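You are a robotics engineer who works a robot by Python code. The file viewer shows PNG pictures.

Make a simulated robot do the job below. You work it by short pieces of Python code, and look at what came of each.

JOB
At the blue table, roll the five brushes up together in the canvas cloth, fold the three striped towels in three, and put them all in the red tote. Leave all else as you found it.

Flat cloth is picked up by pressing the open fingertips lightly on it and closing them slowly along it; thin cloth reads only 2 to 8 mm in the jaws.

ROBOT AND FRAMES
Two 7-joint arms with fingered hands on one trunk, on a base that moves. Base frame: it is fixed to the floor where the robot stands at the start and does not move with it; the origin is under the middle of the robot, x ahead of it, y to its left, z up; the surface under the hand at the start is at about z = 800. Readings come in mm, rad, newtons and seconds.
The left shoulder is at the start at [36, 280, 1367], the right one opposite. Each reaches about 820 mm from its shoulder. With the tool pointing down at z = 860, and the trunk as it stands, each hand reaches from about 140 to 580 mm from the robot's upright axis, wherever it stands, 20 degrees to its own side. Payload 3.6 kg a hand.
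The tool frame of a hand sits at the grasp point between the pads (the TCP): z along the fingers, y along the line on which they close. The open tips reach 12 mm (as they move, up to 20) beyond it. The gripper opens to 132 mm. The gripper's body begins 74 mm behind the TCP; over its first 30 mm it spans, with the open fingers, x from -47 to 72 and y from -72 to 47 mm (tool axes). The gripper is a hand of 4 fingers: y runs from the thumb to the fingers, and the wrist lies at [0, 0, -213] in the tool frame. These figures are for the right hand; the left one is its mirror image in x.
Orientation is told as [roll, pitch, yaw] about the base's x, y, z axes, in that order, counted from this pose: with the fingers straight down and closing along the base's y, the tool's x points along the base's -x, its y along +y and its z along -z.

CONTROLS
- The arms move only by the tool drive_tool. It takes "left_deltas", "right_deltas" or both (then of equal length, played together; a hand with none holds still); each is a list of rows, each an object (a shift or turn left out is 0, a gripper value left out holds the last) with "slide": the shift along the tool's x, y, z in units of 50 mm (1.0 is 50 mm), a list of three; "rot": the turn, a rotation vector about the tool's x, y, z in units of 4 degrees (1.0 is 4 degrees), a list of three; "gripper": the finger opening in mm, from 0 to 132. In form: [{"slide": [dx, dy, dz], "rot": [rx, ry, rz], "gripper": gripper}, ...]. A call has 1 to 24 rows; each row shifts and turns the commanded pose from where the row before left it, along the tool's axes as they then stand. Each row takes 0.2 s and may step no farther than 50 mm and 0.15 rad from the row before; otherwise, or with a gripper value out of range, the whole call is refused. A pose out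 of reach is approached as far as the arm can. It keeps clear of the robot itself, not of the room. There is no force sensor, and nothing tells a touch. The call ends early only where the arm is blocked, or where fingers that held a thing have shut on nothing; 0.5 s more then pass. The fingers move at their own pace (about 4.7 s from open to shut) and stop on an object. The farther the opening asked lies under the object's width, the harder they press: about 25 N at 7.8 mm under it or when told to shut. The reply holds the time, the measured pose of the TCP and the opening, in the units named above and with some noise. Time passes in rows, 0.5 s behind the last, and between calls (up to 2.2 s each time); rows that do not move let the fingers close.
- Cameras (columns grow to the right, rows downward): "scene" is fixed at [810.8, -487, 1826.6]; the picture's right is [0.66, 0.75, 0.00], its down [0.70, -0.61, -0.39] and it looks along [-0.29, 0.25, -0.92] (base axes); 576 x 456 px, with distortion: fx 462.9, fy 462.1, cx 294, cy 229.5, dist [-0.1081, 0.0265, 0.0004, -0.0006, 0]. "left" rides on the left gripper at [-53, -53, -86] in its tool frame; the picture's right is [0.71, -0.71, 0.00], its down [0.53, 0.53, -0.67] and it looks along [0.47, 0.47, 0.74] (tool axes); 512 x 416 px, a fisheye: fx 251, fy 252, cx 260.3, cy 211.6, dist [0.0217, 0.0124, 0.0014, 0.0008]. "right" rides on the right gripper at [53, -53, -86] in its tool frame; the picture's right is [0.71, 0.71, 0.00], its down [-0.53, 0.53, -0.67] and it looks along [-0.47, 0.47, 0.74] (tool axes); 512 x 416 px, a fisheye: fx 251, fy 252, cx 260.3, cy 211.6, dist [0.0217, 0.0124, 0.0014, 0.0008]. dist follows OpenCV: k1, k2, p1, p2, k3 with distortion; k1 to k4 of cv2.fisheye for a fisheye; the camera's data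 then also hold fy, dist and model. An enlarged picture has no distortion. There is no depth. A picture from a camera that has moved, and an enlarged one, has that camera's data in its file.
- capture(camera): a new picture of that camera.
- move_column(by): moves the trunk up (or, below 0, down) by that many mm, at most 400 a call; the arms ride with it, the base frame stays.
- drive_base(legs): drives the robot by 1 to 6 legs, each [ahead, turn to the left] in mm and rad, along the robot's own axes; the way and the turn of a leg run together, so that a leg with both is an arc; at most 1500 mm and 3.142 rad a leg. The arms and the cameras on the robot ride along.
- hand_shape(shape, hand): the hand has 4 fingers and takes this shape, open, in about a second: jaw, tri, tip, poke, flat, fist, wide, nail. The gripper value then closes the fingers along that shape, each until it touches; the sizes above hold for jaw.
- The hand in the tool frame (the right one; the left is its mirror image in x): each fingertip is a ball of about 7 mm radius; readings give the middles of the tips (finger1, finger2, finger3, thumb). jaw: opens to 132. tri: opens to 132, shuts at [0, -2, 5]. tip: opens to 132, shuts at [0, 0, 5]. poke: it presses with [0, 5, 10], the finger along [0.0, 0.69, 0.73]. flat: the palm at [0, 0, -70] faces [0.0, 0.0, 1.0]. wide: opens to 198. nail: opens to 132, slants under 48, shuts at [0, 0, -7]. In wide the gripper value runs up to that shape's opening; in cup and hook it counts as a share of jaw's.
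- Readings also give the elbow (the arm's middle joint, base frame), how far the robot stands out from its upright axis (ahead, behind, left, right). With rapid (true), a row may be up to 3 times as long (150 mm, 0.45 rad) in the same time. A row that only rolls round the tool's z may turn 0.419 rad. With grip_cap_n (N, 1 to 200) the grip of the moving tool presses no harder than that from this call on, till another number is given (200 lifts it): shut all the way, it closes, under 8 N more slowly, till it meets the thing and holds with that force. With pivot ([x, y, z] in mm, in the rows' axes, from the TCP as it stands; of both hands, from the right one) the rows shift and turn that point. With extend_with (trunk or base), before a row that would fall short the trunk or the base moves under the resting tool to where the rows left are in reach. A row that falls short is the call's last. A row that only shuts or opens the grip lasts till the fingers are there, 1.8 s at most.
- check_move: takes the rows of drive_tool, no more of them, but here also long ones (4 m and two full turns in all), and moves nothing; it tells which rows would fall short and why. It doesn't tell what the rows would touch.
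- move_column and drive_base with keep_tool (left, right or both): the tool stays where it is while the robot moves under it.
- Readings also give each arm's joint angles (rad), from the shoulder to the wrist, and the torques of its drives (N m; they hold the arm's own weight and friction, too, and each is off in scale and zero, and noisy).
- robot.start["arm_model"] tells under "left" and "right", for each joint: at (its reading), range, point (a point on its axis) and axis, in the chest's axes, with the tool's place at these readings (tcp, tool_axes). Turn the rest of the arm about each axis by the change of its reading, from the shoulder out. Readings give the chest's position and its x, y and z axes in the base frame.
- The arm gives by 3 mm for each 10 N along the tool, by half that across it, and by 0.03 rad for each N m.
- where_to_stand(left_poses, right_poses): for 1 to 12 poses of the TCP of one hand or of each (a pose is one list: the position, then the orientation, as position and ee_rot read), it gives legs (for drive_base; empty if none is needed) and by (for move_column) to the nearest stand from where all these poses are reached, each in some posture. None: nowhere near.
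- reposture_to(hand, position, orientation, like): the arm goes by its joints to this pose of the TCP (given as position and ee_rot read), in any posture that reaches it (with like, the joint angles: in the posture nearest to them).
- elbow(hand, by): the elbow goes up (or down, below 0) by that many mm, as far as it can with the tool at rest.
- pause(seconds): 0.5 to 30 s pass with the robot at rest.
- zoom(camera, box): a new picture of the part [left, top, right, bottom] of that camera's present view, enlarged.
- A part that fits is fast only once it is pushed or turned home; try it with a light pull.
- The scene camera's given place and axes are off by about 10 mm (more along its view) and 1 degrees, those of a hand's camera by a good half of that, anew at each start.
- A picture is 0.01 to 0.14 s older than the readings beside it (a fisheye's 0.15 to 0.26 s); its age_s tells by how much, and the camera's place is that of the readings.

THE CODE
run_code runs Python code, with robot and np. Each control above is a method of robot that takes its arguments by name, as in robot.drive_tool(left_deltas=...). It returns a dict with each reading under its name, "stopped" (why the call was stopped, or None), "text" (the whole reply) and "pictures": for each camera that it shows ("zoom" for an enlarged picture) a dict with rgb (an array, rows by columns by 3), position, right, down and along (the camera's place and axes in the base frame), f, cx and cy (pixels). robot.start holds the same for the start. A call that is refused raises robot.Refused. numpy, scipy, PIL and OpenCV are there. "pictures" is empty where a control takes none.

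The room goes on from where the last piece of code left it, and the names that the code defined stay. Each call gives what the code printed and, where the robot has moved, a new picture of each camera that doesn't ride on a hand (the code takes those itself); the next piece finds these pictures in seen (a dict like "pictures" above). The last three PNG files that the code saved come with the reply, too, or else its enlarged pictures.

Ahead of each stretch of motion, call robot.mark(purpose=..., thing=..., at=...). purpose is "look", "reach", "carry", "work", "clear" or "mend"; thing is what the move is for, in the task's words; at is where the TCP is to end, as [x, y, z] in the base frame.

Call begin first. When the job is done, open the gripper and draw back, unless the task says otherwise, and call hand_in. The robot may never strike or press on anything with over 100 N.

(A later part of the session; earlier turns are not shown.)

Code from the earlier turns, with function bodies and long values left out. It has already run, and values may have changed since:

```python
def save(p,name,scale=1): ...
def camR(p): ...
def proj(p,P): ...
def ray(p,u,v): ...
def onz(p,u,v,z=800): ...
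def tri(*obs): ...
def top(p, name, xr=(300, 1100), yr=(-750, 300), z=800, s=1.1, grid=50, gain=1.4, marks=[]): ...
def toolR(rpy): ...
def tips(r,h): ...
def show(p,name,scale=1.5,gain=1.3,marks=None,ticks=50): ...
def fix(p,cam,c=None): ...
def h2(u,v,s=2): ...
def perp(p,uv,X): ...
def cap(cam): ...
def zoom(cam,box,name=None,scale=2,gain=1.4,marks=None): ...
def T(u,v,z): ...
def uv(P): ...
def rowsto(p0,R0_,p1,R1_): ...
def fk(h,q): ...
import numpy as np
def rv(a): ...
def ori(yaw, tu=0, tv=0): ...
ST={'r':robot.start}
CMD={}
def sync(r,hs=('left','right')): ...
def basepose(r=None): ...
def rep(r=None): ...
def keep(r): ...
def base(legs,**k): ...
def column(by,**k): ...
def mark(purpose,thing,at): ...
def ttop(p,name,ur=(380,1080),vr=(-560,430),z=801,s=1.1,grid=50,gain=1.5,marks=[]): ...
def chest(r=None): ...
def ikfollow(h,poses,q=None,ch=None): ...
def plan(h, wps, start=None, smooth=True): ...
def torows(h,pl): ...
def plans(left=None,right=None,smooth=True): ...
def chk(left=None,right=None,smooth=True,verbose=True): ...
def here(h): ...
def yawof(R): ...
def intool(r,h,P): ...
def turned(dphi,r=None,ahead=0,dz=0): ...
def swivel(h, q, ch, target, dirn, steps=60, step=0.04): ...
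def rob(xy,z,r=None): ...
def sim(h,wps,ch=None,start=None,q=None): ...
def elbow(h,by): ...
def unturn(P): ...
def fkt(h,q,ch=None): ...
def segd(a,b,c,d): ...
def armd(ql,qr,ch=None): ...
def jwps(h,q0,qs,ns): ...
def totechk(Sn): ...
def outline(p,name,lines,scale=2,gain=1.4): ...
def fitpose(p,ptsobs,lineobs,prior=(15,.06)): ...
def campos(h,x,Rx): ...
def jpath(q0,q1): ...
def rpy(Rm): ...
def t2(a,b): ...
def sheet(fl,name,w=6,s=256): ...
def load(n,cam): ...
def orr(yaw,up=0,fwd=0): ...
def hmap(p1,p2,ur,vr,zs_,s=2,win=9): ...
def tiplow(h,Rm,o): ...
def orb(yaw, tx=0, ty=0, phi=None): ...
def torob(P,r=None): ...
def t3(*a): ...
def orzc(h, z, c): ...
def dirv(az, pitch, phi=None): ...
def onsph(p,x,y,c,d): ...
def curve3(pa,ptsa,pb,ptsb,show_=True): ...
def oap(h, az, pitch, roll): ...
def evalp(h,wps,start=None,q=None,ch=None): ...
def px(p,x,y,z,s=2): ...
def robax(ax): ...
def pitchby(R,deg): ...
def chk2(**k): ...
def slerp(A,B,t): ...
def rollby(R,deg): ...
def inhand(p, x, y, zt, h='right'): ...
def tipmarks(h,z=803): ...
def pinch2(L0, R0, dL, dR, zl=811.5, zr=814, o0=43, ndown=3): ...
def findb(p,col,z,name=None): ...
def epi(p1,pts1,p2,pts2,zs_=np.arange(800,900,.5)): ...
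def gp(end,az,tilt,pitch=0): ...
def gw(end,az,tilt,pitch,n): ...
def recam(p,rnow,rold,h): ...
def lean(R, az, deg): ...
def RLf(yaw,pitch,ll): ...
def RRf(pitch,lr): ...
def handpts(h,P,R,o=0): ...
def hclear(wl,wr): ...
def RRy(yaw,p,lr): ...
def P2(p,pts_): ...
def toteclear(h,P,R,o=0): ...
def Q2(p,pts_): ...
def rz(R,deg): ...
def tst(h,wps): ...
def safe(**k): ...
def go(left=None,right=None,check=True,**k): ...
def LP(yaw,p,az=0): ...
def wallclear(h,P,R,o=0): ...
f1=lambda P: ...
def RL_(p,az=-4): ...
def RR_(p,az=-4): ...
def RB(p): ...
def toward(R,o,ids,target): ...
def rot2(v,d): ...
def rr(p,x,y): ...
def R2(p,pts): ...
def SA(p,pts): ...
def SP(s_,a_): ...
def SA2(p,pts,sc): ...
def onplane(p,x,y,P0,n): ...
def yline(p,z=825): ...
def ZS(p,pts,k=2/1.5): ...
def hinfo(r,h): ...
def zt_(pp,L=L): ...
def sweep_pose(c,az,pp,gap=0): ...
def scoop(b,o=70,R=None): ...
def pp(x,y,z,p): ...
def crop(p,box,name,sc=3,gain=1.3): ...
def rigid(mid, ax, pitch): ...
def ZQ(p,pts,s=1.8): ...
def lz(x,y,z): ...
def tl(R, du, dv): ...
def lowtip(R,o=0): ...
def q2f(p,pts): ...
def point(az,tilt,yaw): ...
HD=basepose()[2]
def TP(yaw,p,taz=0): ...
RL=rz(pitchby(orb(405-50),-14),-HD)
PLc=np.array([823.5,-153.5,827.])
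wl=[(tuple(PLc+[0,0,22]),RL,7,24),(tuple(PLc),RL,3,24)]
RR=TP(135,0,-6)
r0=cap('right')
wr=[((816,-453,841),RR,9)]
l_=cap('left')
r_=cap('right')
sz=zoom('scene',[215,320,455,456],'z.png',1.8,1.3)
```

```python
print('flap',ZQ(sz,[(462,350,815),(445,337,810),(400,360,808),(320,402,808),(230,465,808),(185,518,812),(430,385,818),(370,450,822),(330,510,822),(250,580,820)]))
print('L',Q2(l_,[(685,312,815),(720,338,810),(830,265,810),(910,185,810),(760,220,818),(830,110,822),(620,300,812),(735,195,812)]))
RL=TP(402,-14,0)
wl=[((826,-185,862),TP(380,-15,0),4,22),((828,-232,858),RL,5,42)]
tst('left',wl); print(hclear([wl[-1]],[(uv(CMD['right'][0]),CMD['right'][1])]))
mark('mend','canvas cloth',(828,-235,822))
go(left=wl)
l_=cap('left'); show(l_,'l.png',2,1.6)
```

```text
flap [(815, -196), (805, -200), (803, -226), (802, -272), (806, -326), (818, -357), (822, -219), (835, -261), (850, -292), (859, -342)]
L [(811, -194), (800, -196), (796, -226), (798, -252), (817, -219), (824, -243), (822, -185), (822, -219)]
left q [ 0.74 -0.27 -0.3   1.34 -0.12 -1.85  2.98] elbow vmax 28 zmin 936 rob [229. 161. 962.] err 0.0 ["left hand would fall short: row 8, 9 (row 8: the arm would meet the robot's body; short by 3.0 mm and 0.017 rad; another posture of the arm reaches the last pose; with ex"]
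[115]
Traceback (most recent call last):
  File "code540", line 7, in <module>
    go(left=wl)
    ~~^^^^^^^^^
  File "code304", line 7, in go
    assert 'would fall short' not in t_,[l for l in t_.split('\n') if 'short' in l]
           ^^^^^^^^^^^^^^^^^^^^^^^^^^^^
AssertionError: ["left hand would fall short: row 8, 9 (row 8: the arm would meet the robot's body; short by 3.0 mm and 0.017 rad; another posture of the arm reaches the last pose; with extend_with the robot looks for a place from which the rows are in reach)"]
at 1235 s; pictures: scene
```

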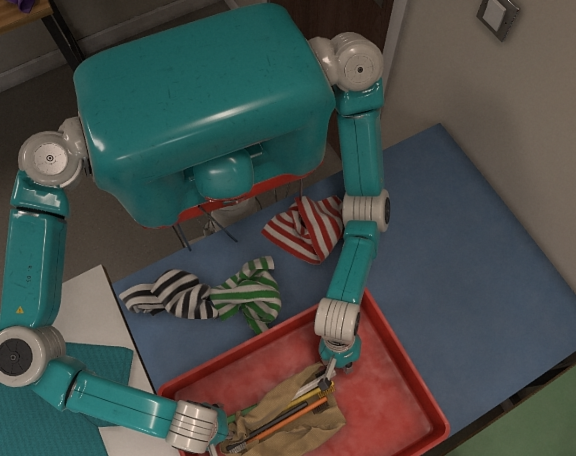

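```python
RL=rz(pitchby(orb(315),-6),-HD)
wl=[((822,-195,858),rz(pitchby(orb(335),-13),-HD),5,24),((810,-252,850),rz(pitchby(orb(315),-11),-HD),5,36)]
tst('left',wl+[((808,-255,819.5),RL,4)]); print(hclear([wl[-1]],[(uv(CMD['right'][0]),CMD['right'][1])]),toteclear('left',(808,-255,819.5),RL,36))
go(left=wl)
l_=cap('left'); show(l_,'l.png',2,1.6,tipmarks('left',808))
```

```text
left q [ 0.88 -0.1  -0.61  1.15  0.39 -1.76  1.76] elbow vmax 36 zmin 939 rob [270. 195. 987.] err 0.0 ['every row is in reach']
[56] 36
t 1237.9 stopped None base [ 329.4 -185.9   -6.4] chest [ 336. -189. 1176.] out [620.0, 260.0, 350.0, 480.0]
  left [ 810.7 -252.9  850.3] err [ 0.7 -0.9  0.3] 0.003 open 36.2 elbow [622. -15. 986.] q [ 0.88 -0.07 -0.63  1.29  0.35 -1.83  1.8 ]
  right [ 816.8 -453.6  841.3] err [ 0.8 -0.6  0.3] 0.006 open 14.2 elbow [ 595. -636. 1105.] q [ 1.14  0.74 -1.21  1.43 -1.82  1.42  0.11]
at 1238 s; pictures: scene, l.png
```

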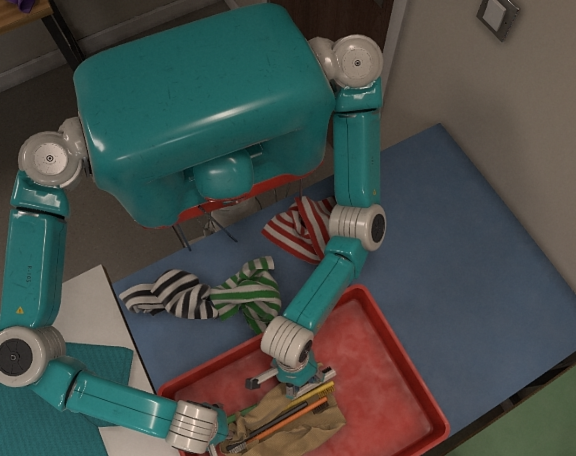

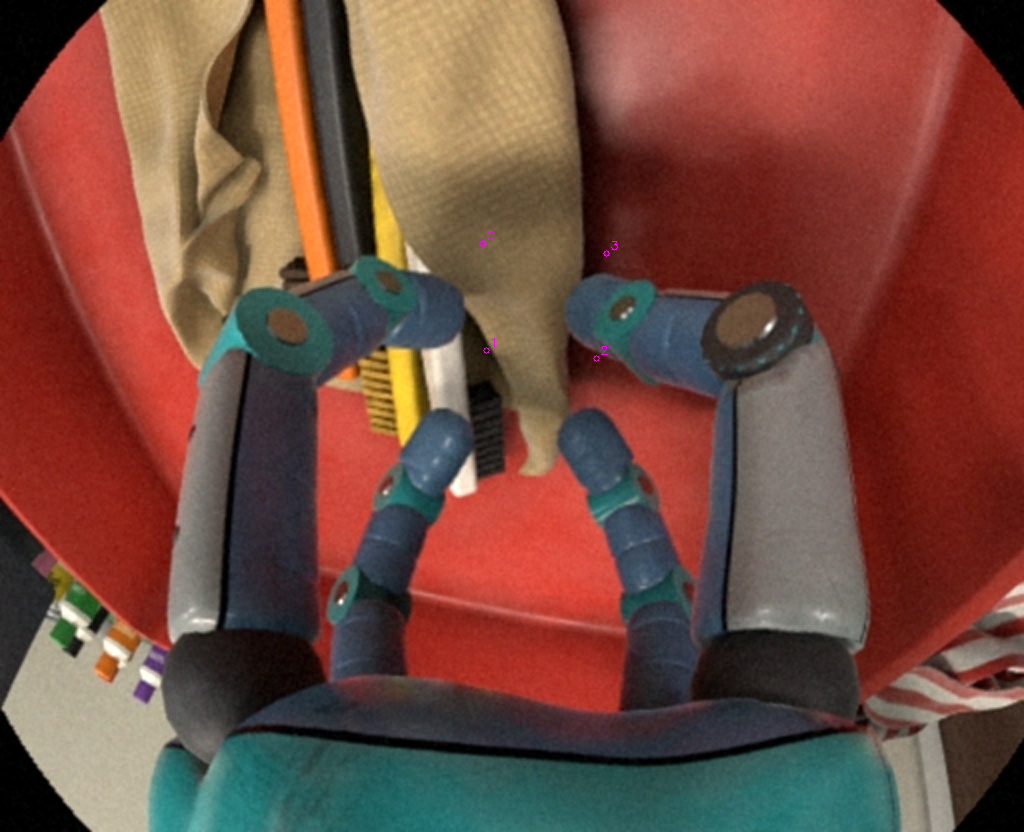

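```python
go(left=[((808,-254,819.3),RL,4,36)])
go(left=[((807,-254,818.3),RL,6,0),(None,None,3)],right=[(None,None,6,0),(None,None,3)],smooth=False,check=False,grip_cap_n=18)
print(ST['r']['left_fingertips'],ST['r']['right_fingertips'])
go(left=[((812,-238,827),RL,4),((816,-208,828),RL,6)])
l_=cap('left'); show(l_,'l.png',2,1.6); r_=cap('right'); show(r_,'r.png',2,1.3)
sz=zoom('scene',[185,320,425,456],'z.png',1.8,1.3)
```

```text
t 1239.3 stopped None base [ 329.4 -185.9   -6.4] chest [ 336. -189. 1176.] out [620.0, 260.0, 350.0, 480.0]
  left [ 808.9 -254.7  820.1] err [ 0.9 -0.7  0.8] 0.005 open 35.8 elbow [619. -22. 986.] q [ 0.88 -0.1  -0.61  1.16  0.38 -1.77  1.76]
  right [ 816.7 -453.6  841.3] err [ 0.7 -0.6  0.3] 0.006 open 14.2 elbow [ 595. -636. 1105.] q [ 1.14  0.74 -1.21  1.43 -1.82  1.42  0.11]
t 1243.5 stopped None base [ 329.4 -185.9   -6.4] chest [ 335. -189. 1176.] out [620.0, 260.0, 350.0, 480.0]
  left [ 808.6 -255.3  822.1] err [ 1.6 -1.3  3.8] 0.007 open 0.0 elbow [619. -23. 987.] q [ 0.88 -0.1  -0.61  1.16  0.38 -1.77  1.77]
  right [ 816.5 -453.4  841.5] err [ 0.5 -0.4  0.5] 0.006 open 14.8 elbow [ 595. -636. 1105.] q [ 1.14  0.74 -1.21  1.43 -1.82  1.42  0.11]
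[[-8.2, -0.1, 10.0], [-1.4, 7.2, 9.7], [8.4, -0.1, 7.8], [0.8, -7.3, 7.2]] [[13.4, 0.8, 3.4], [0.5, 14.1, 6.2], [-14.0, 0.8, 5.7], [-0.2, -13.3, 5.4]]
t 1246.2 stopped None base [ 329.4 -185.9   -6.4] chest [ 336. -189. 1176.] out [620.0, 260.0, 350.0, 480.0]
  left [ 816.8 -210.   828.6] err [ 0.8 -2.   0.6] 0.003 open 0.0 elbow [624.  16. 975.] q [ 0.83  0.02 -0.6   1.31  0.43 -1.83  1.74]
  right [ 817.1 -452.7  841. ] err [1.1 0.3 0. ] 0.003 open 14.6 elbow [ 596. -634. 1105.] q [ 1.14  0.73 -1.21  1.42 -1.81  1.42  0.11]
at 1247 s; pictures: scene, l.png, r.png, z.png
```

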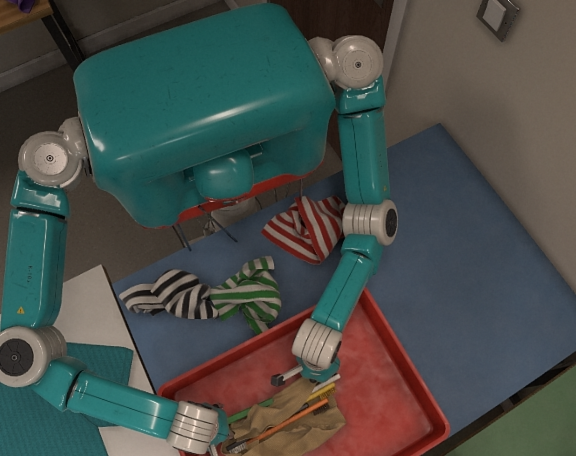

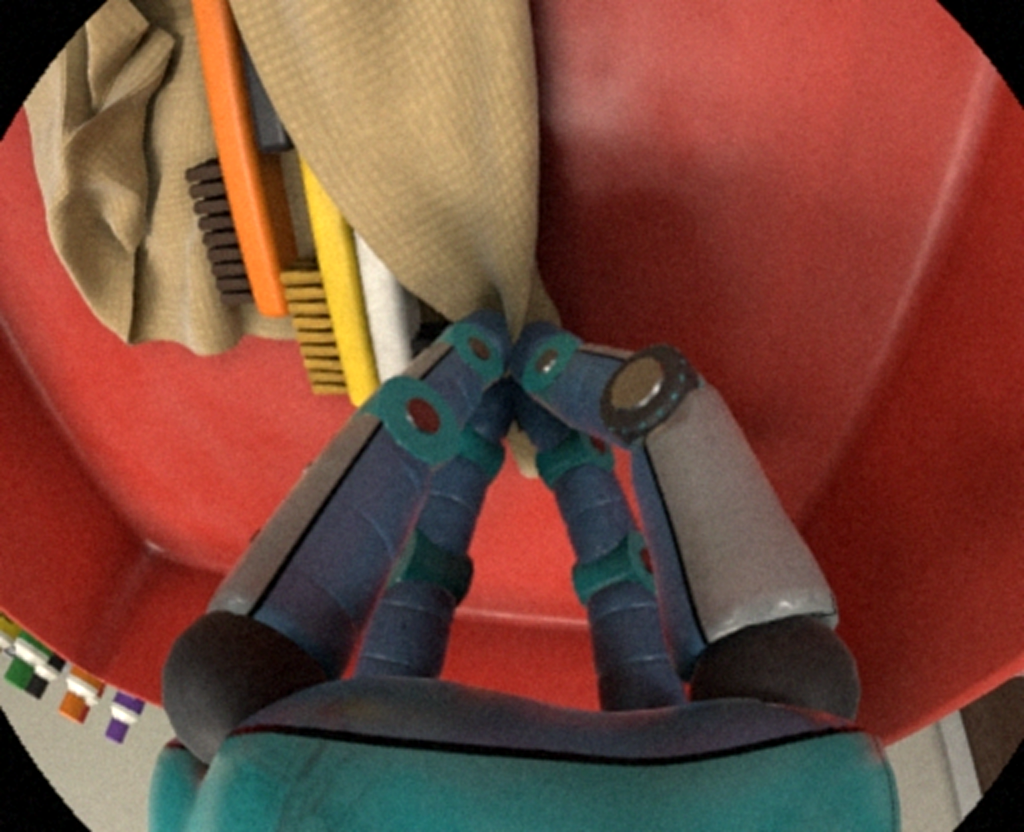

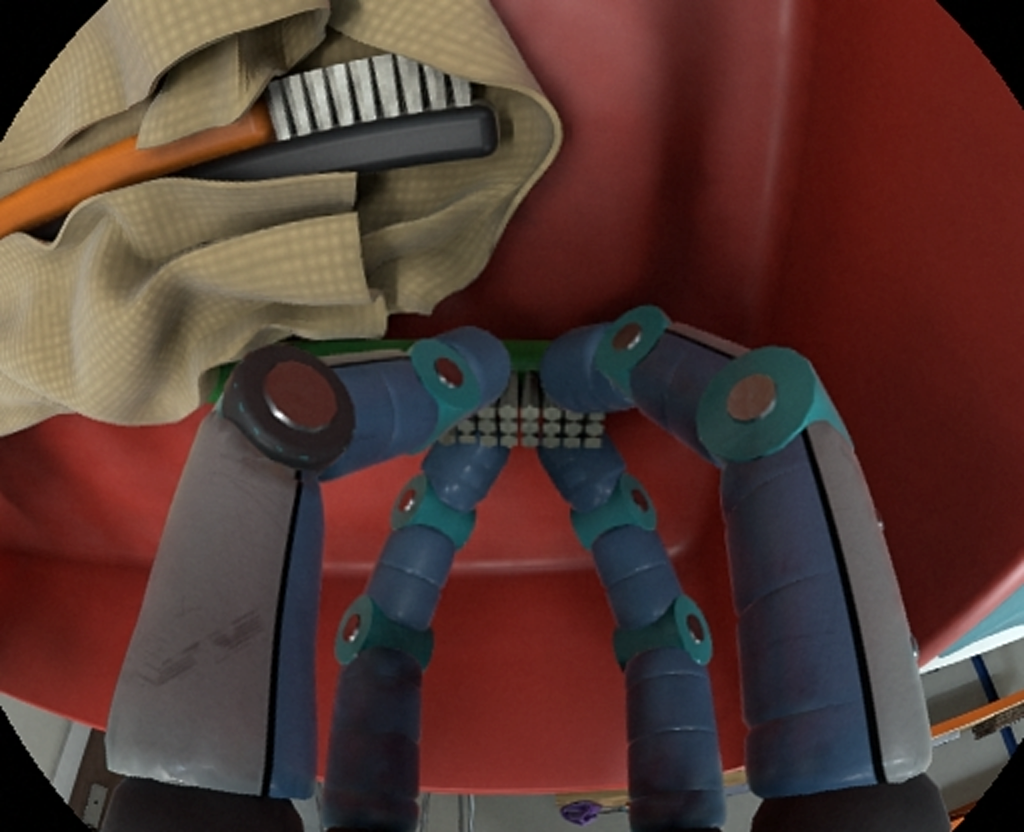

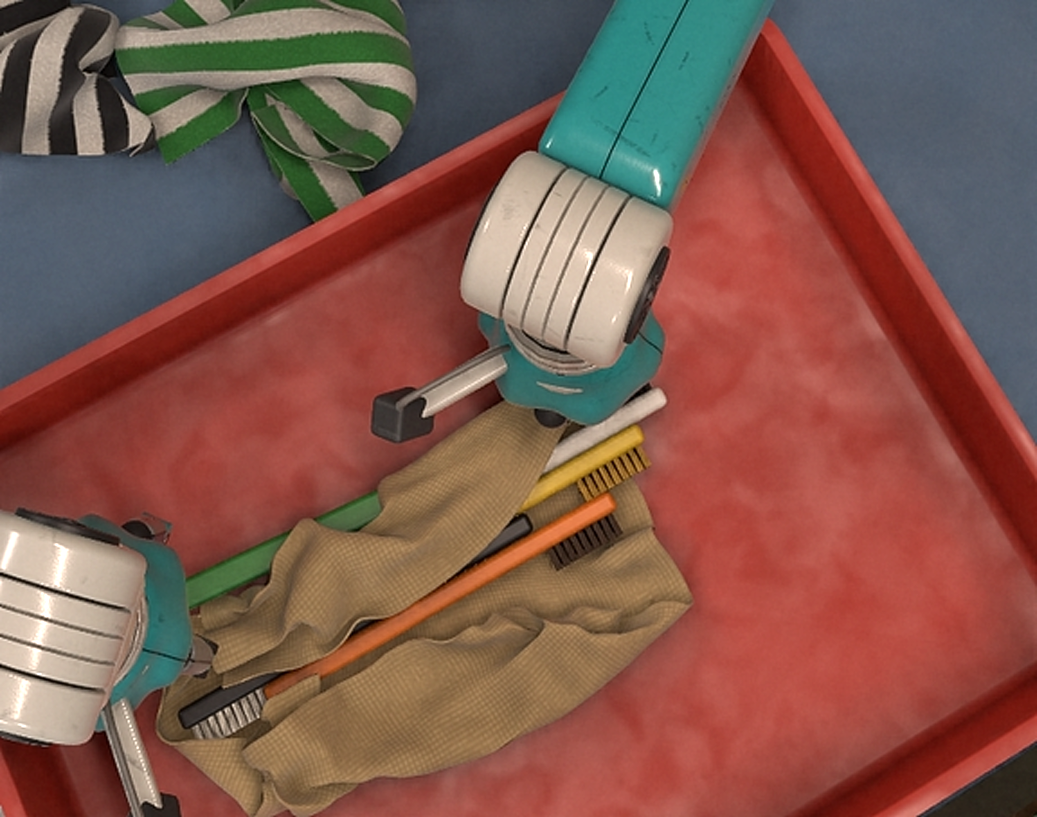

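```python
import inspect
print({h:(np.round(uv(CMD[h][0]),1) if isinstance(CMD[h],(list,tuple)) else CMD[h]) for h in CMD})
pz=zoom('scene',[215,320,455,456],'a.png',1.8,1.0)
pl=cap('left'); show(pl,'b.png',2,1.0)
pr=cap('right'); show(pr,'c.png',2,1.0)
```

```text
{'left': array([ 816., -208.,  828.]), 'right': array([ 816., -453.,  841.])}
at 1247 s; pictures: a.png, b.png, c.png
```

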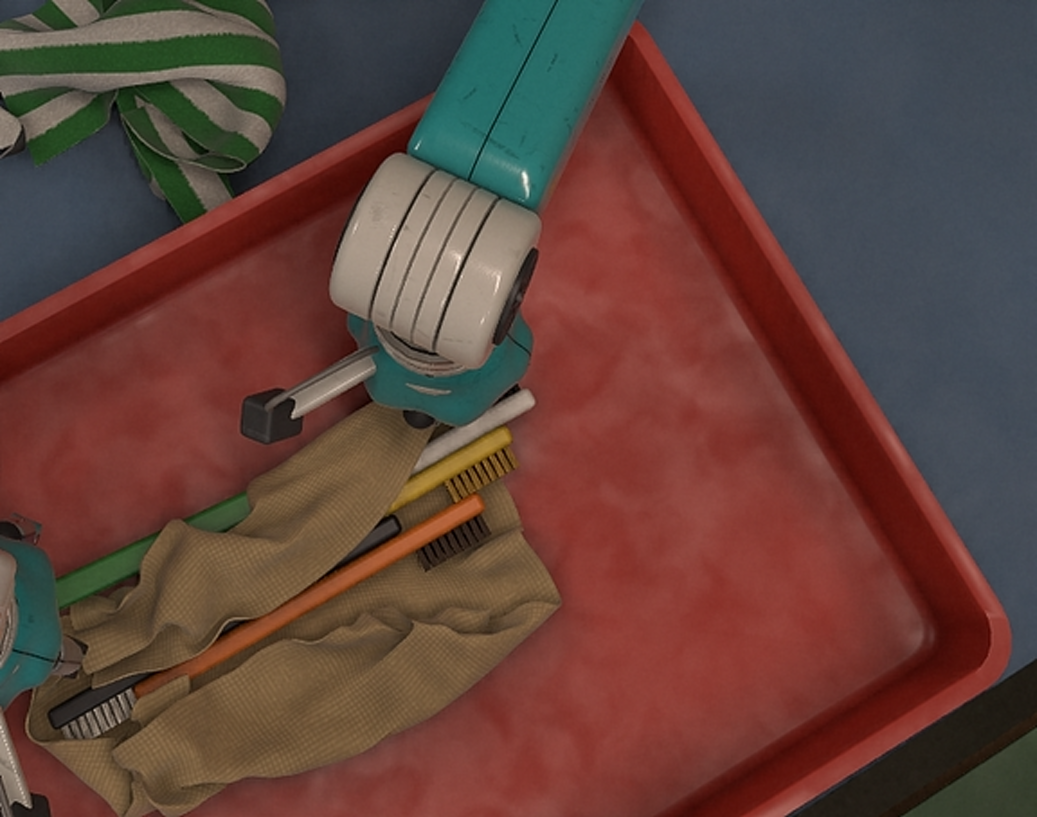

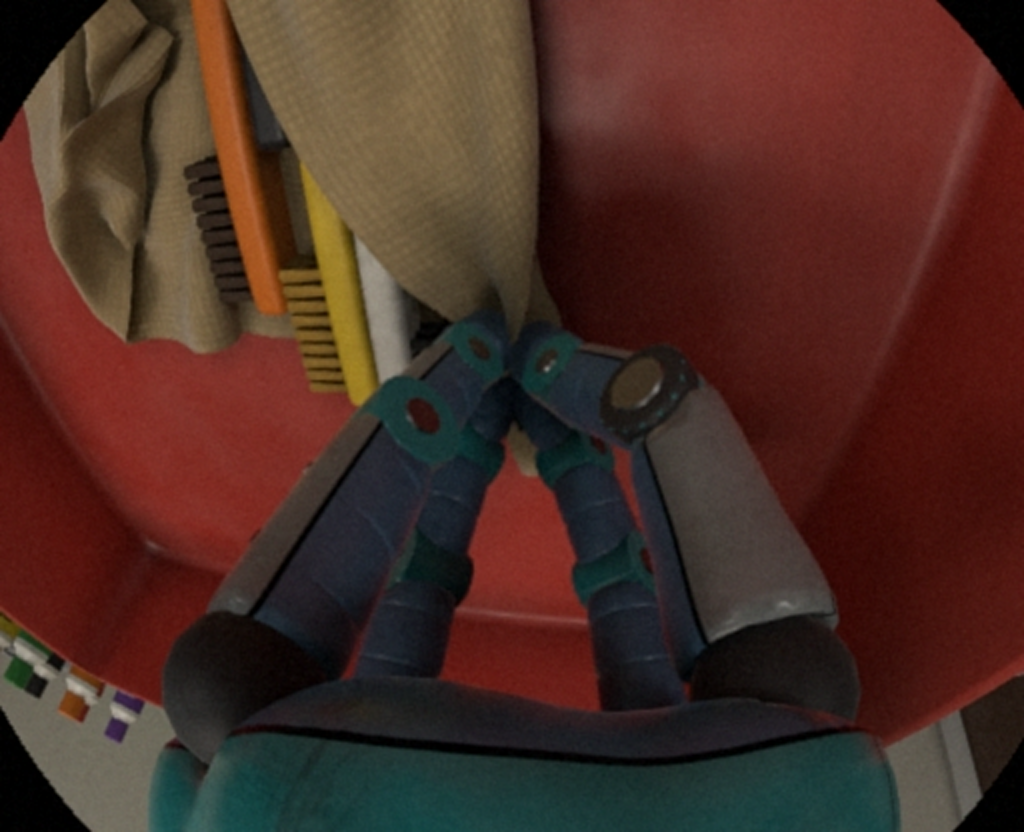

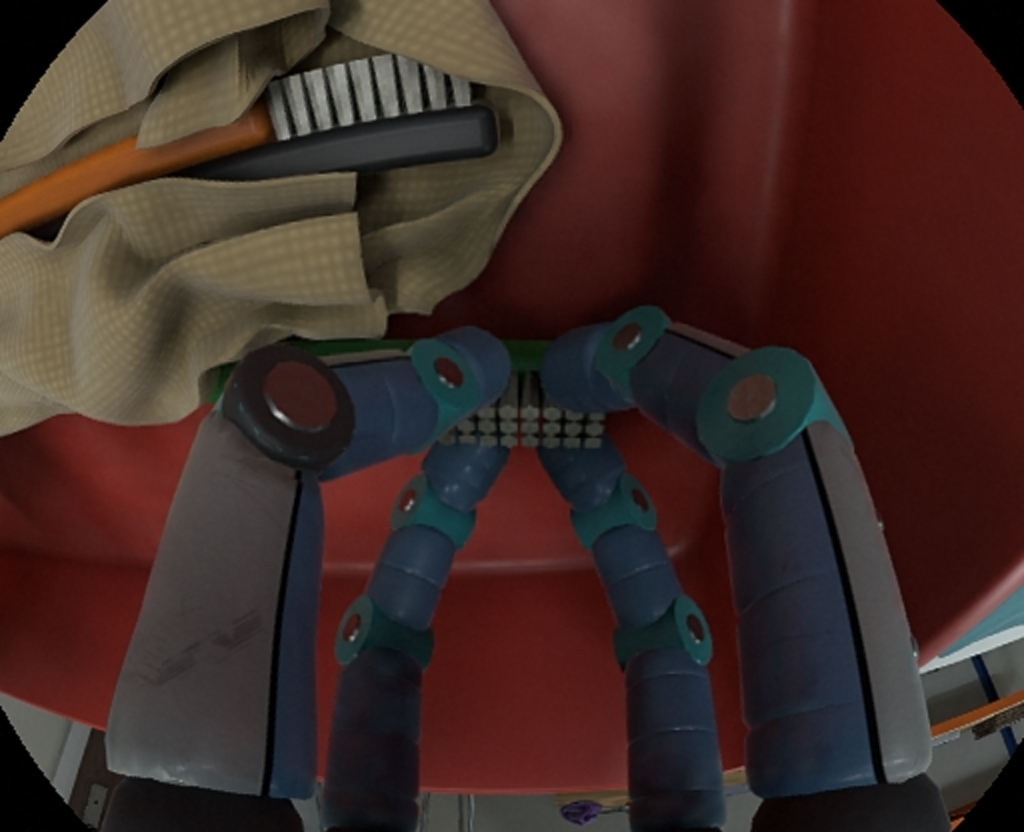

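```python
wl=[((816,-163,830),RL,5)]
tst('left',wl)
print(toteclear('left',(816,-163,830),RL,0), toteclear('left',(816,-120,832),RL,0))
mark('mend','canvas cloth off the green brush',(816,-163,830))
r=go(left=wl)
pz=zoom('scene',[195,320,435,456],'a.png',1.8,1.0)
pl=cap('left'); show(pl,'b.png',2,1.0)
pr=cap('right'); show(pr,'c.png',2,1.0)
```

```text
left q [ 0.75  0.12 -0.57  1.46  0.45 -1.88  1.7 ] elbow vmax 53 zmin 961 rob [261. 270. 961.] err 0.0 ['every row is in reach']
49 15
t 1248.1 stopped None base [ 329.4 -185.9   -6.4] chest [ 336. -189. 1176.] out [620.0, 260.0, 350.0, 480.0]
  left [ 816.9 -164.7  830.2] err [ 0.9 -1.7  0.2] 0.003 open 0.0 elbow [618.  52. 961.] q [ 0.75  0.11 -0.57  1.46  0.45 -1.88  1.7 ]
  right [ 816.9 -453.2  840.7] err [ 0.9 -0.2 -0.3] 0.004 open 14.6 elbow [ 596. -634. 1105.] q [ 1.14  0.73 -1.21  1.42 -1.82  1.42  0.11]
at 1250 s; pictures: scene, a.png, b.png, c.png
```

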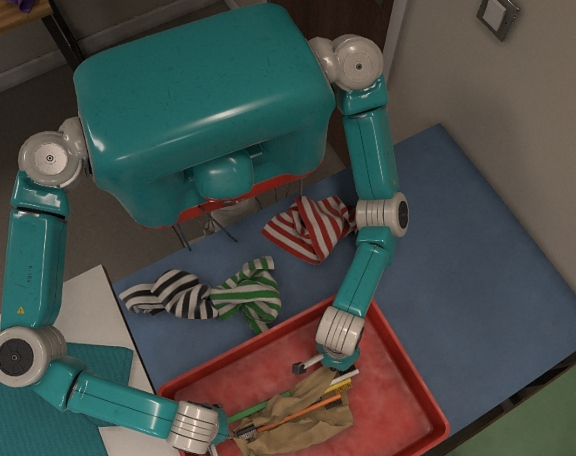

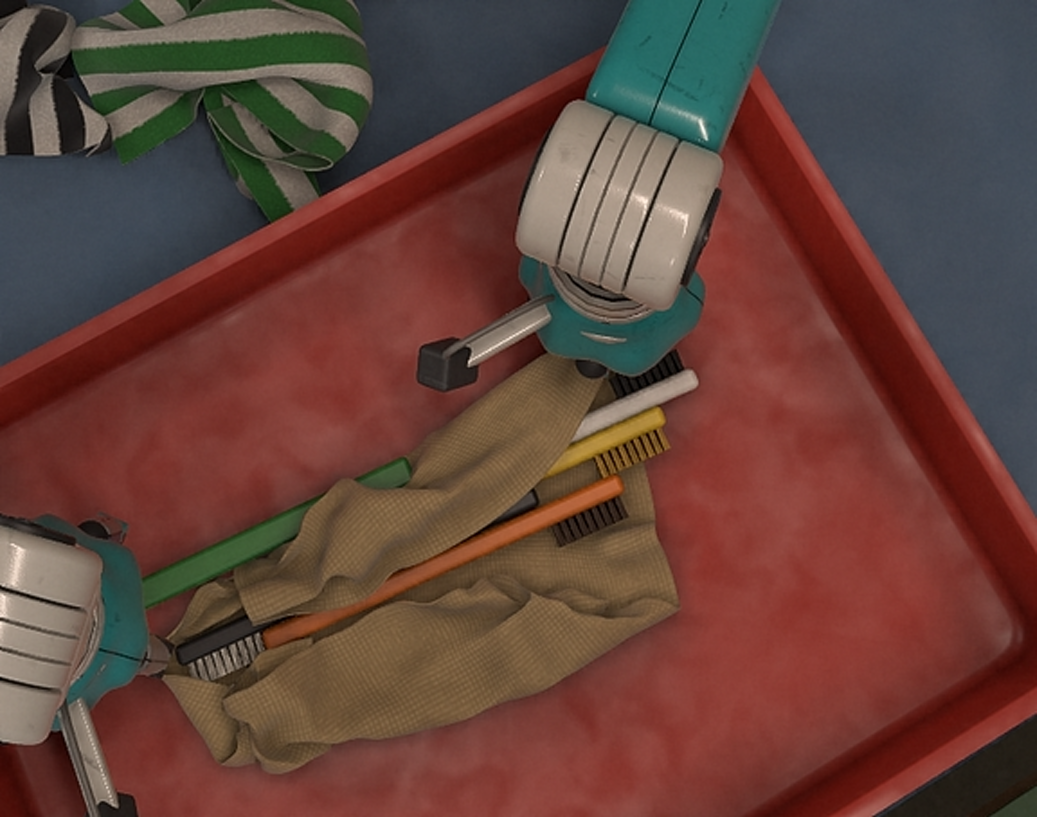

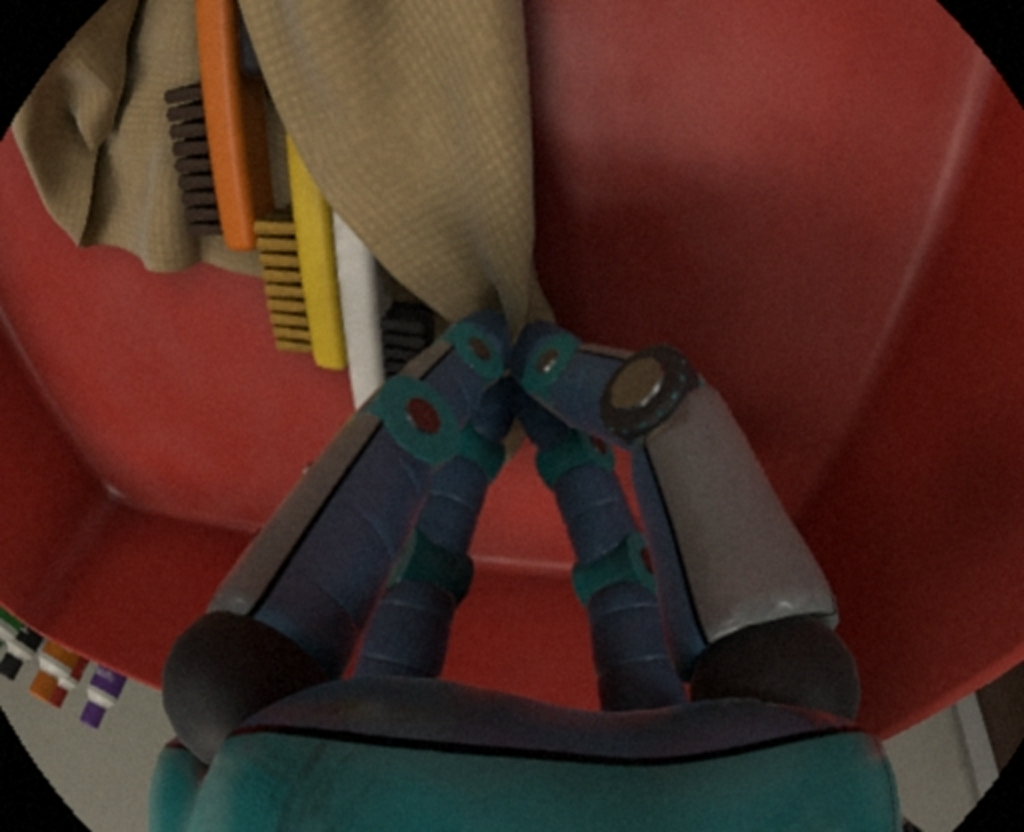

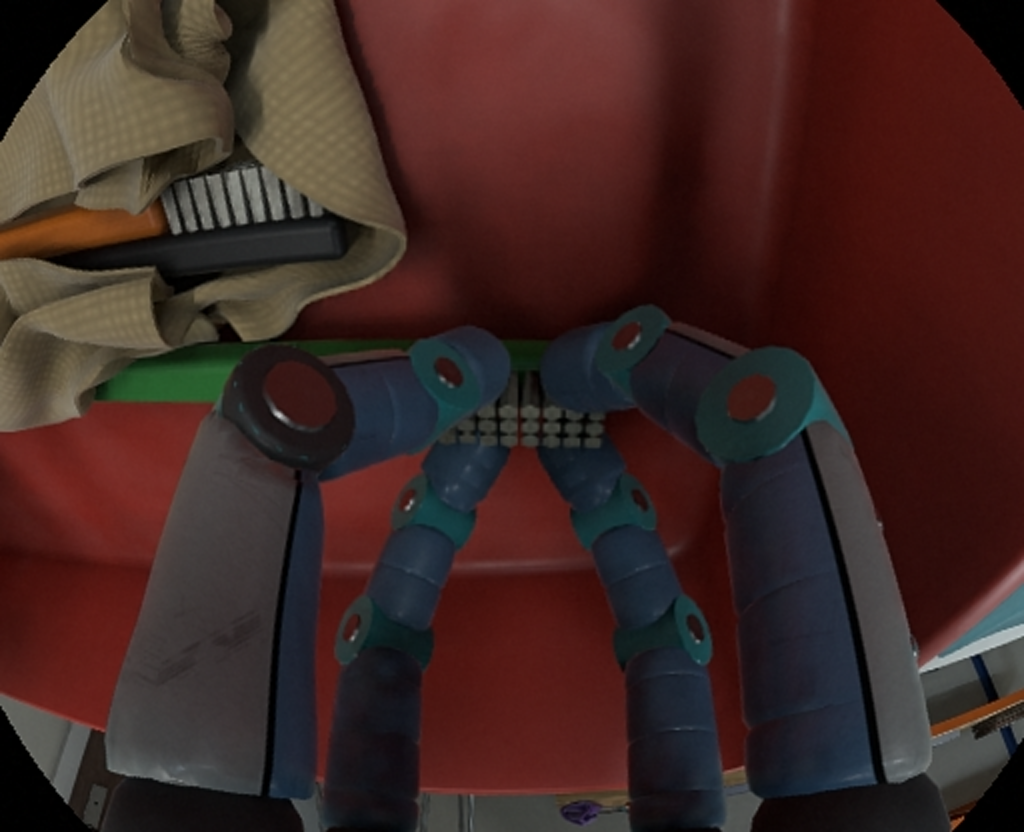

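```python
print(ZQ(pz,[(0,0,0)])[:0])
# zoom box shifted, use picture's own camera data
print(ZQ(pz,[(408,470,828),(352,482,830),(296,545,825),(695,380,818),(662,415,818),(620,485,818),(180,655,818),(535,497,818),(680,605,806),(270,770,806),(165,670,812)]))
for dv in (0,-6,-10):
    print(dv,[toteclear('left',(816,v_,832),tl(RL,0,dv),0) for v_ in (-125,-115,-108)])
```

```text
[]
[(832, -287), (824, -314), (836, -352), (864, -139), (870, -162), (888, -198), (852, -424), (873, -238), (950, -200), (918, -409), (855, -434)]
0 [20, 10, 3]
-6 [23, 13, 6]
-10 [25, 15, 8]
at 1250 s; pictures: none, as the robot has not moved
```

```python
for z_ in (841,855,870,885):
    print(z_,[[toteclear('right',(816,v_,z_),tl(RR,0,dv),14) for v_ in (-453,-465,-478,-490)] for dv in (0,8,14)])
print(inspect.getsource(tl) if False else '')
R_=tl(RR,0,10); print(np.round(uv(R_[:,2]*100)-uv(np.zeros(3)),1), np.round(uv(RR[:,2]*100),1))
```

```text
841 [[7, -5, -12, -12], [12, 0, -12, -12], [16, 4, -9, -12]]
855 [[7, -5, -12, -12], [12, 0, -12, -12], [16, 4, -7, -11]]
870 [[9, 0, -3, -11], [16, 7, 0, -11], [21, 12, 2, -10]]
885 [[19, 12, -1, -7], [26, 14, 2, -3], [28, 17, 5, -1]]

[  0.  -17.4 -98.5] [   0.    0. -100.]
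at 1250 s; pictures: none, as the robot has not moved
```

```python
RL2=tl(RL,0,-8)
wl=[((820,-118,832),RL2,5)]
tst('left',wl)
print(toteclear('left',(820,-118,832),RL2,0))
mark('mend','canvas cloth off the green brush',(820,-118,832))
r=go(left=wl)
pz=zoom('scene',[195,320,435,456],'a.png',1.8,1.0)
pl=cap('left'); show(pl,'b.png',2,1.0)
pr=cap('right'); show(pr,'c.png',2,1.0)
```

```text
left q [ 0.76  0.18 -0.6   1.48  0.43 -1.97  1.67] elbow vmax 71 zmin 961 rob [265. 289. 965.] err 0.0 ['every row is in reach']
17
t 1251.7 stopped None base [ 329.4 -185.9   -6.4] chest [ 336. -189. 1176.] out [620.0, 260.0, 360.0, 480.0]
  left [ 821.1 -118.8  832.8] err [ 1.1 -0.8  0.8] 0.002 open 0.0 elbow [625.  70. 965.] q [ 0.76  0.18 -0.59  1.48  0.42 -1.98  1.67]
  right [ 817.  -453.7  840.9] err [ 1.  -0.7 -0.1] 0.003 open 14.8 elbow [ 596. -634. 1105.] q [ 1.14  0.73 -1.21  1.42 -1.82  1.42  0.11]
at 1252 s; pictures: scene, a.png, b.png, c.png
```

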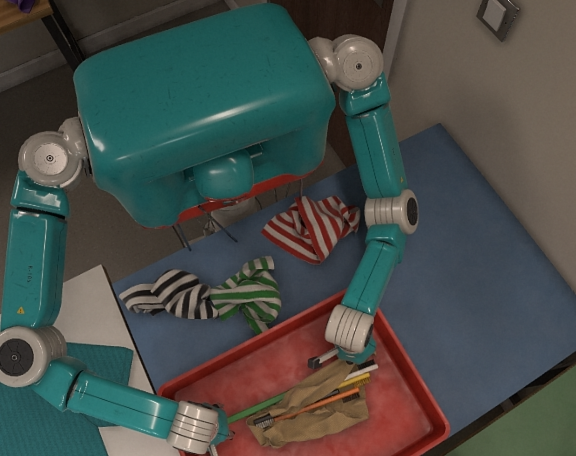

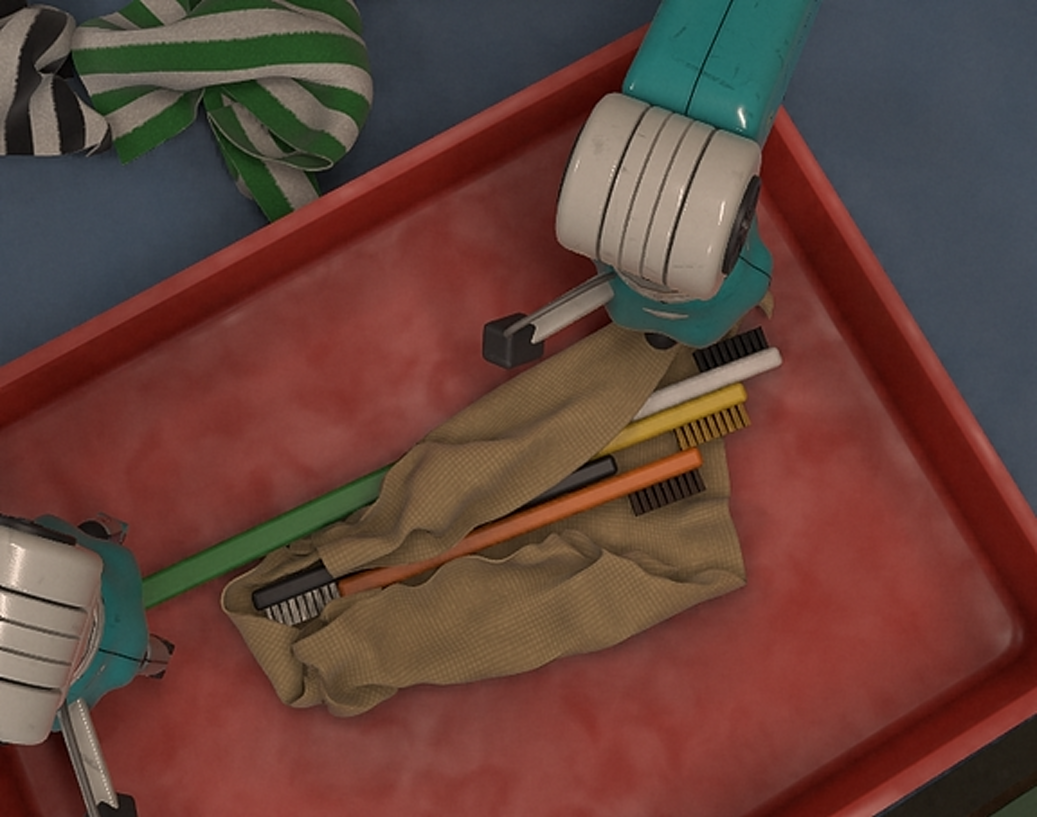

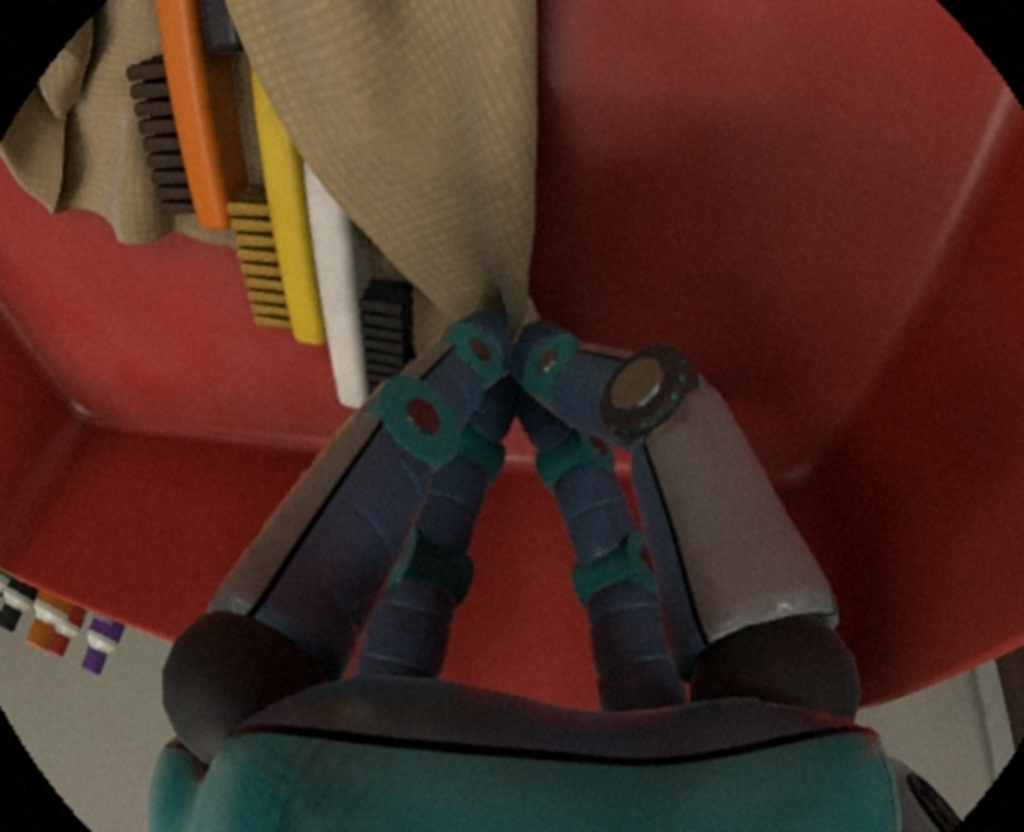

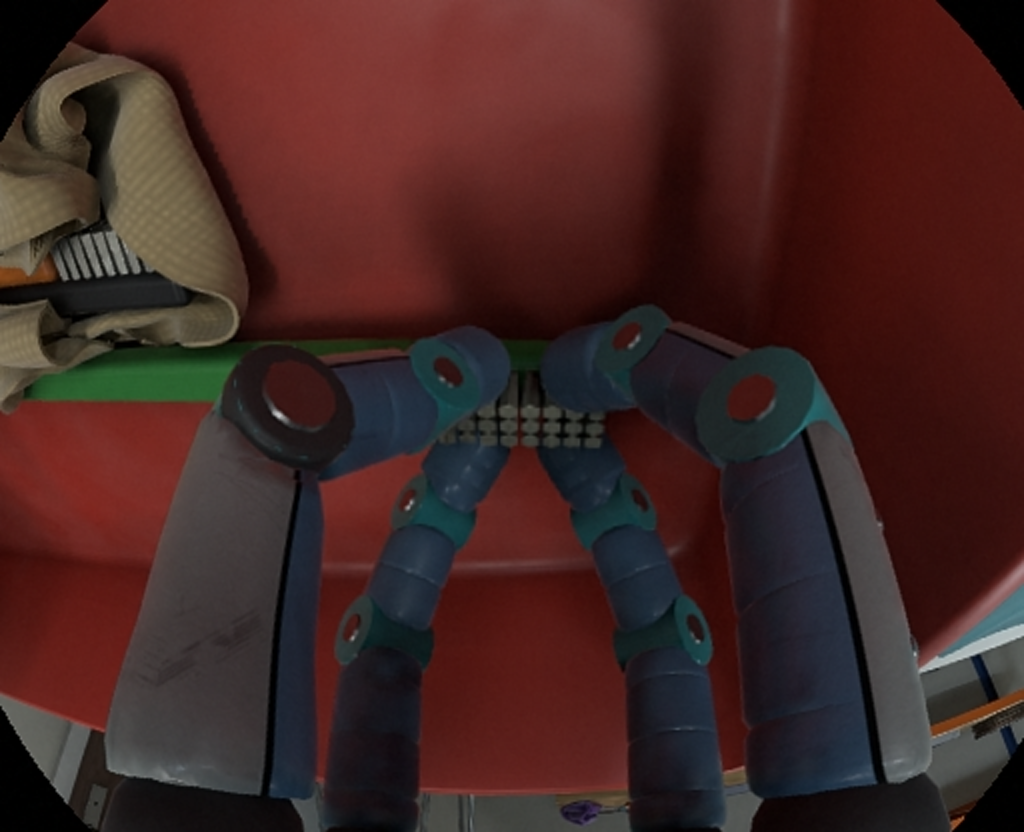

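```python
for ang in (10,15,20):
    for dv in (0,5):
        R_=tl(rz(RR,ang),0,dv)
        print(ang,dv,[toteclear('right',(795,v_,z_),R_,14) for v_,z_ in ((-453,850),(-458,860),(-462,872),(-466,882))])
```

```text
10 0 [9, 4, 4, 10]
10 5 [11, 7, 8, 12]
15 0 [6, 1, 2, 9]
15 5 [8, 4, 7, 10]
20 0 [3, -2, 1, 8]
20 5 [6, 1, 5, 9]
at 1252 s; pictures: none, as the robot has not moved
```

```python
RR2=tl(rz(RR,10),0,4)
wr=[((790,-456,856),RR2,5)]
tst('right',wr); print(toteclear('right',(790,-456,856),RR2,14))
mark('mend','green brush out of the canvas',(790,-456,856))
r=go(right=wr)
pz=zoom('scene',[195,320,435,456],'a.png',1.8,1.0)
pl=cap('left'); show(pl,'b.png',2,1.0)
pr=cap('right'); show(pr,'c.png',2,1.0)
```

```text
right q [ 1.16  0.78 -1.25  1.58 -1.84  1.48  0.05] elbow vmax -637 zmin 1107 rob [ 312. -428. 1117.] err 0.0 ['every row is in reach']
8
t 1253.6 stopped None base [ 329.4 -185.9   -6.4] chest [ 336. -189. 1176.] out [590.0, 260.0, 360.0, 490.0]
  left [ 821.  -118.7  832.7] err [ 1.  -0.7  0.7] 0.002 open 0.0 elbow [625.  70. 965.] q [ 0.76  0.18 -0.59  1.48  0.42 -1.98  1.67]
  right [ 790.3 -456.2  856.4] err [ 0.3 -0.2  0.4] 0.005 open 14.8 elbow [ 592. -647. 1118.] q [ 1.16  0.78 -1.25  1.58 -1.84  1.48  0.06]
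at 1254 s; pictures: scene, a.png, b.png, c.png
```

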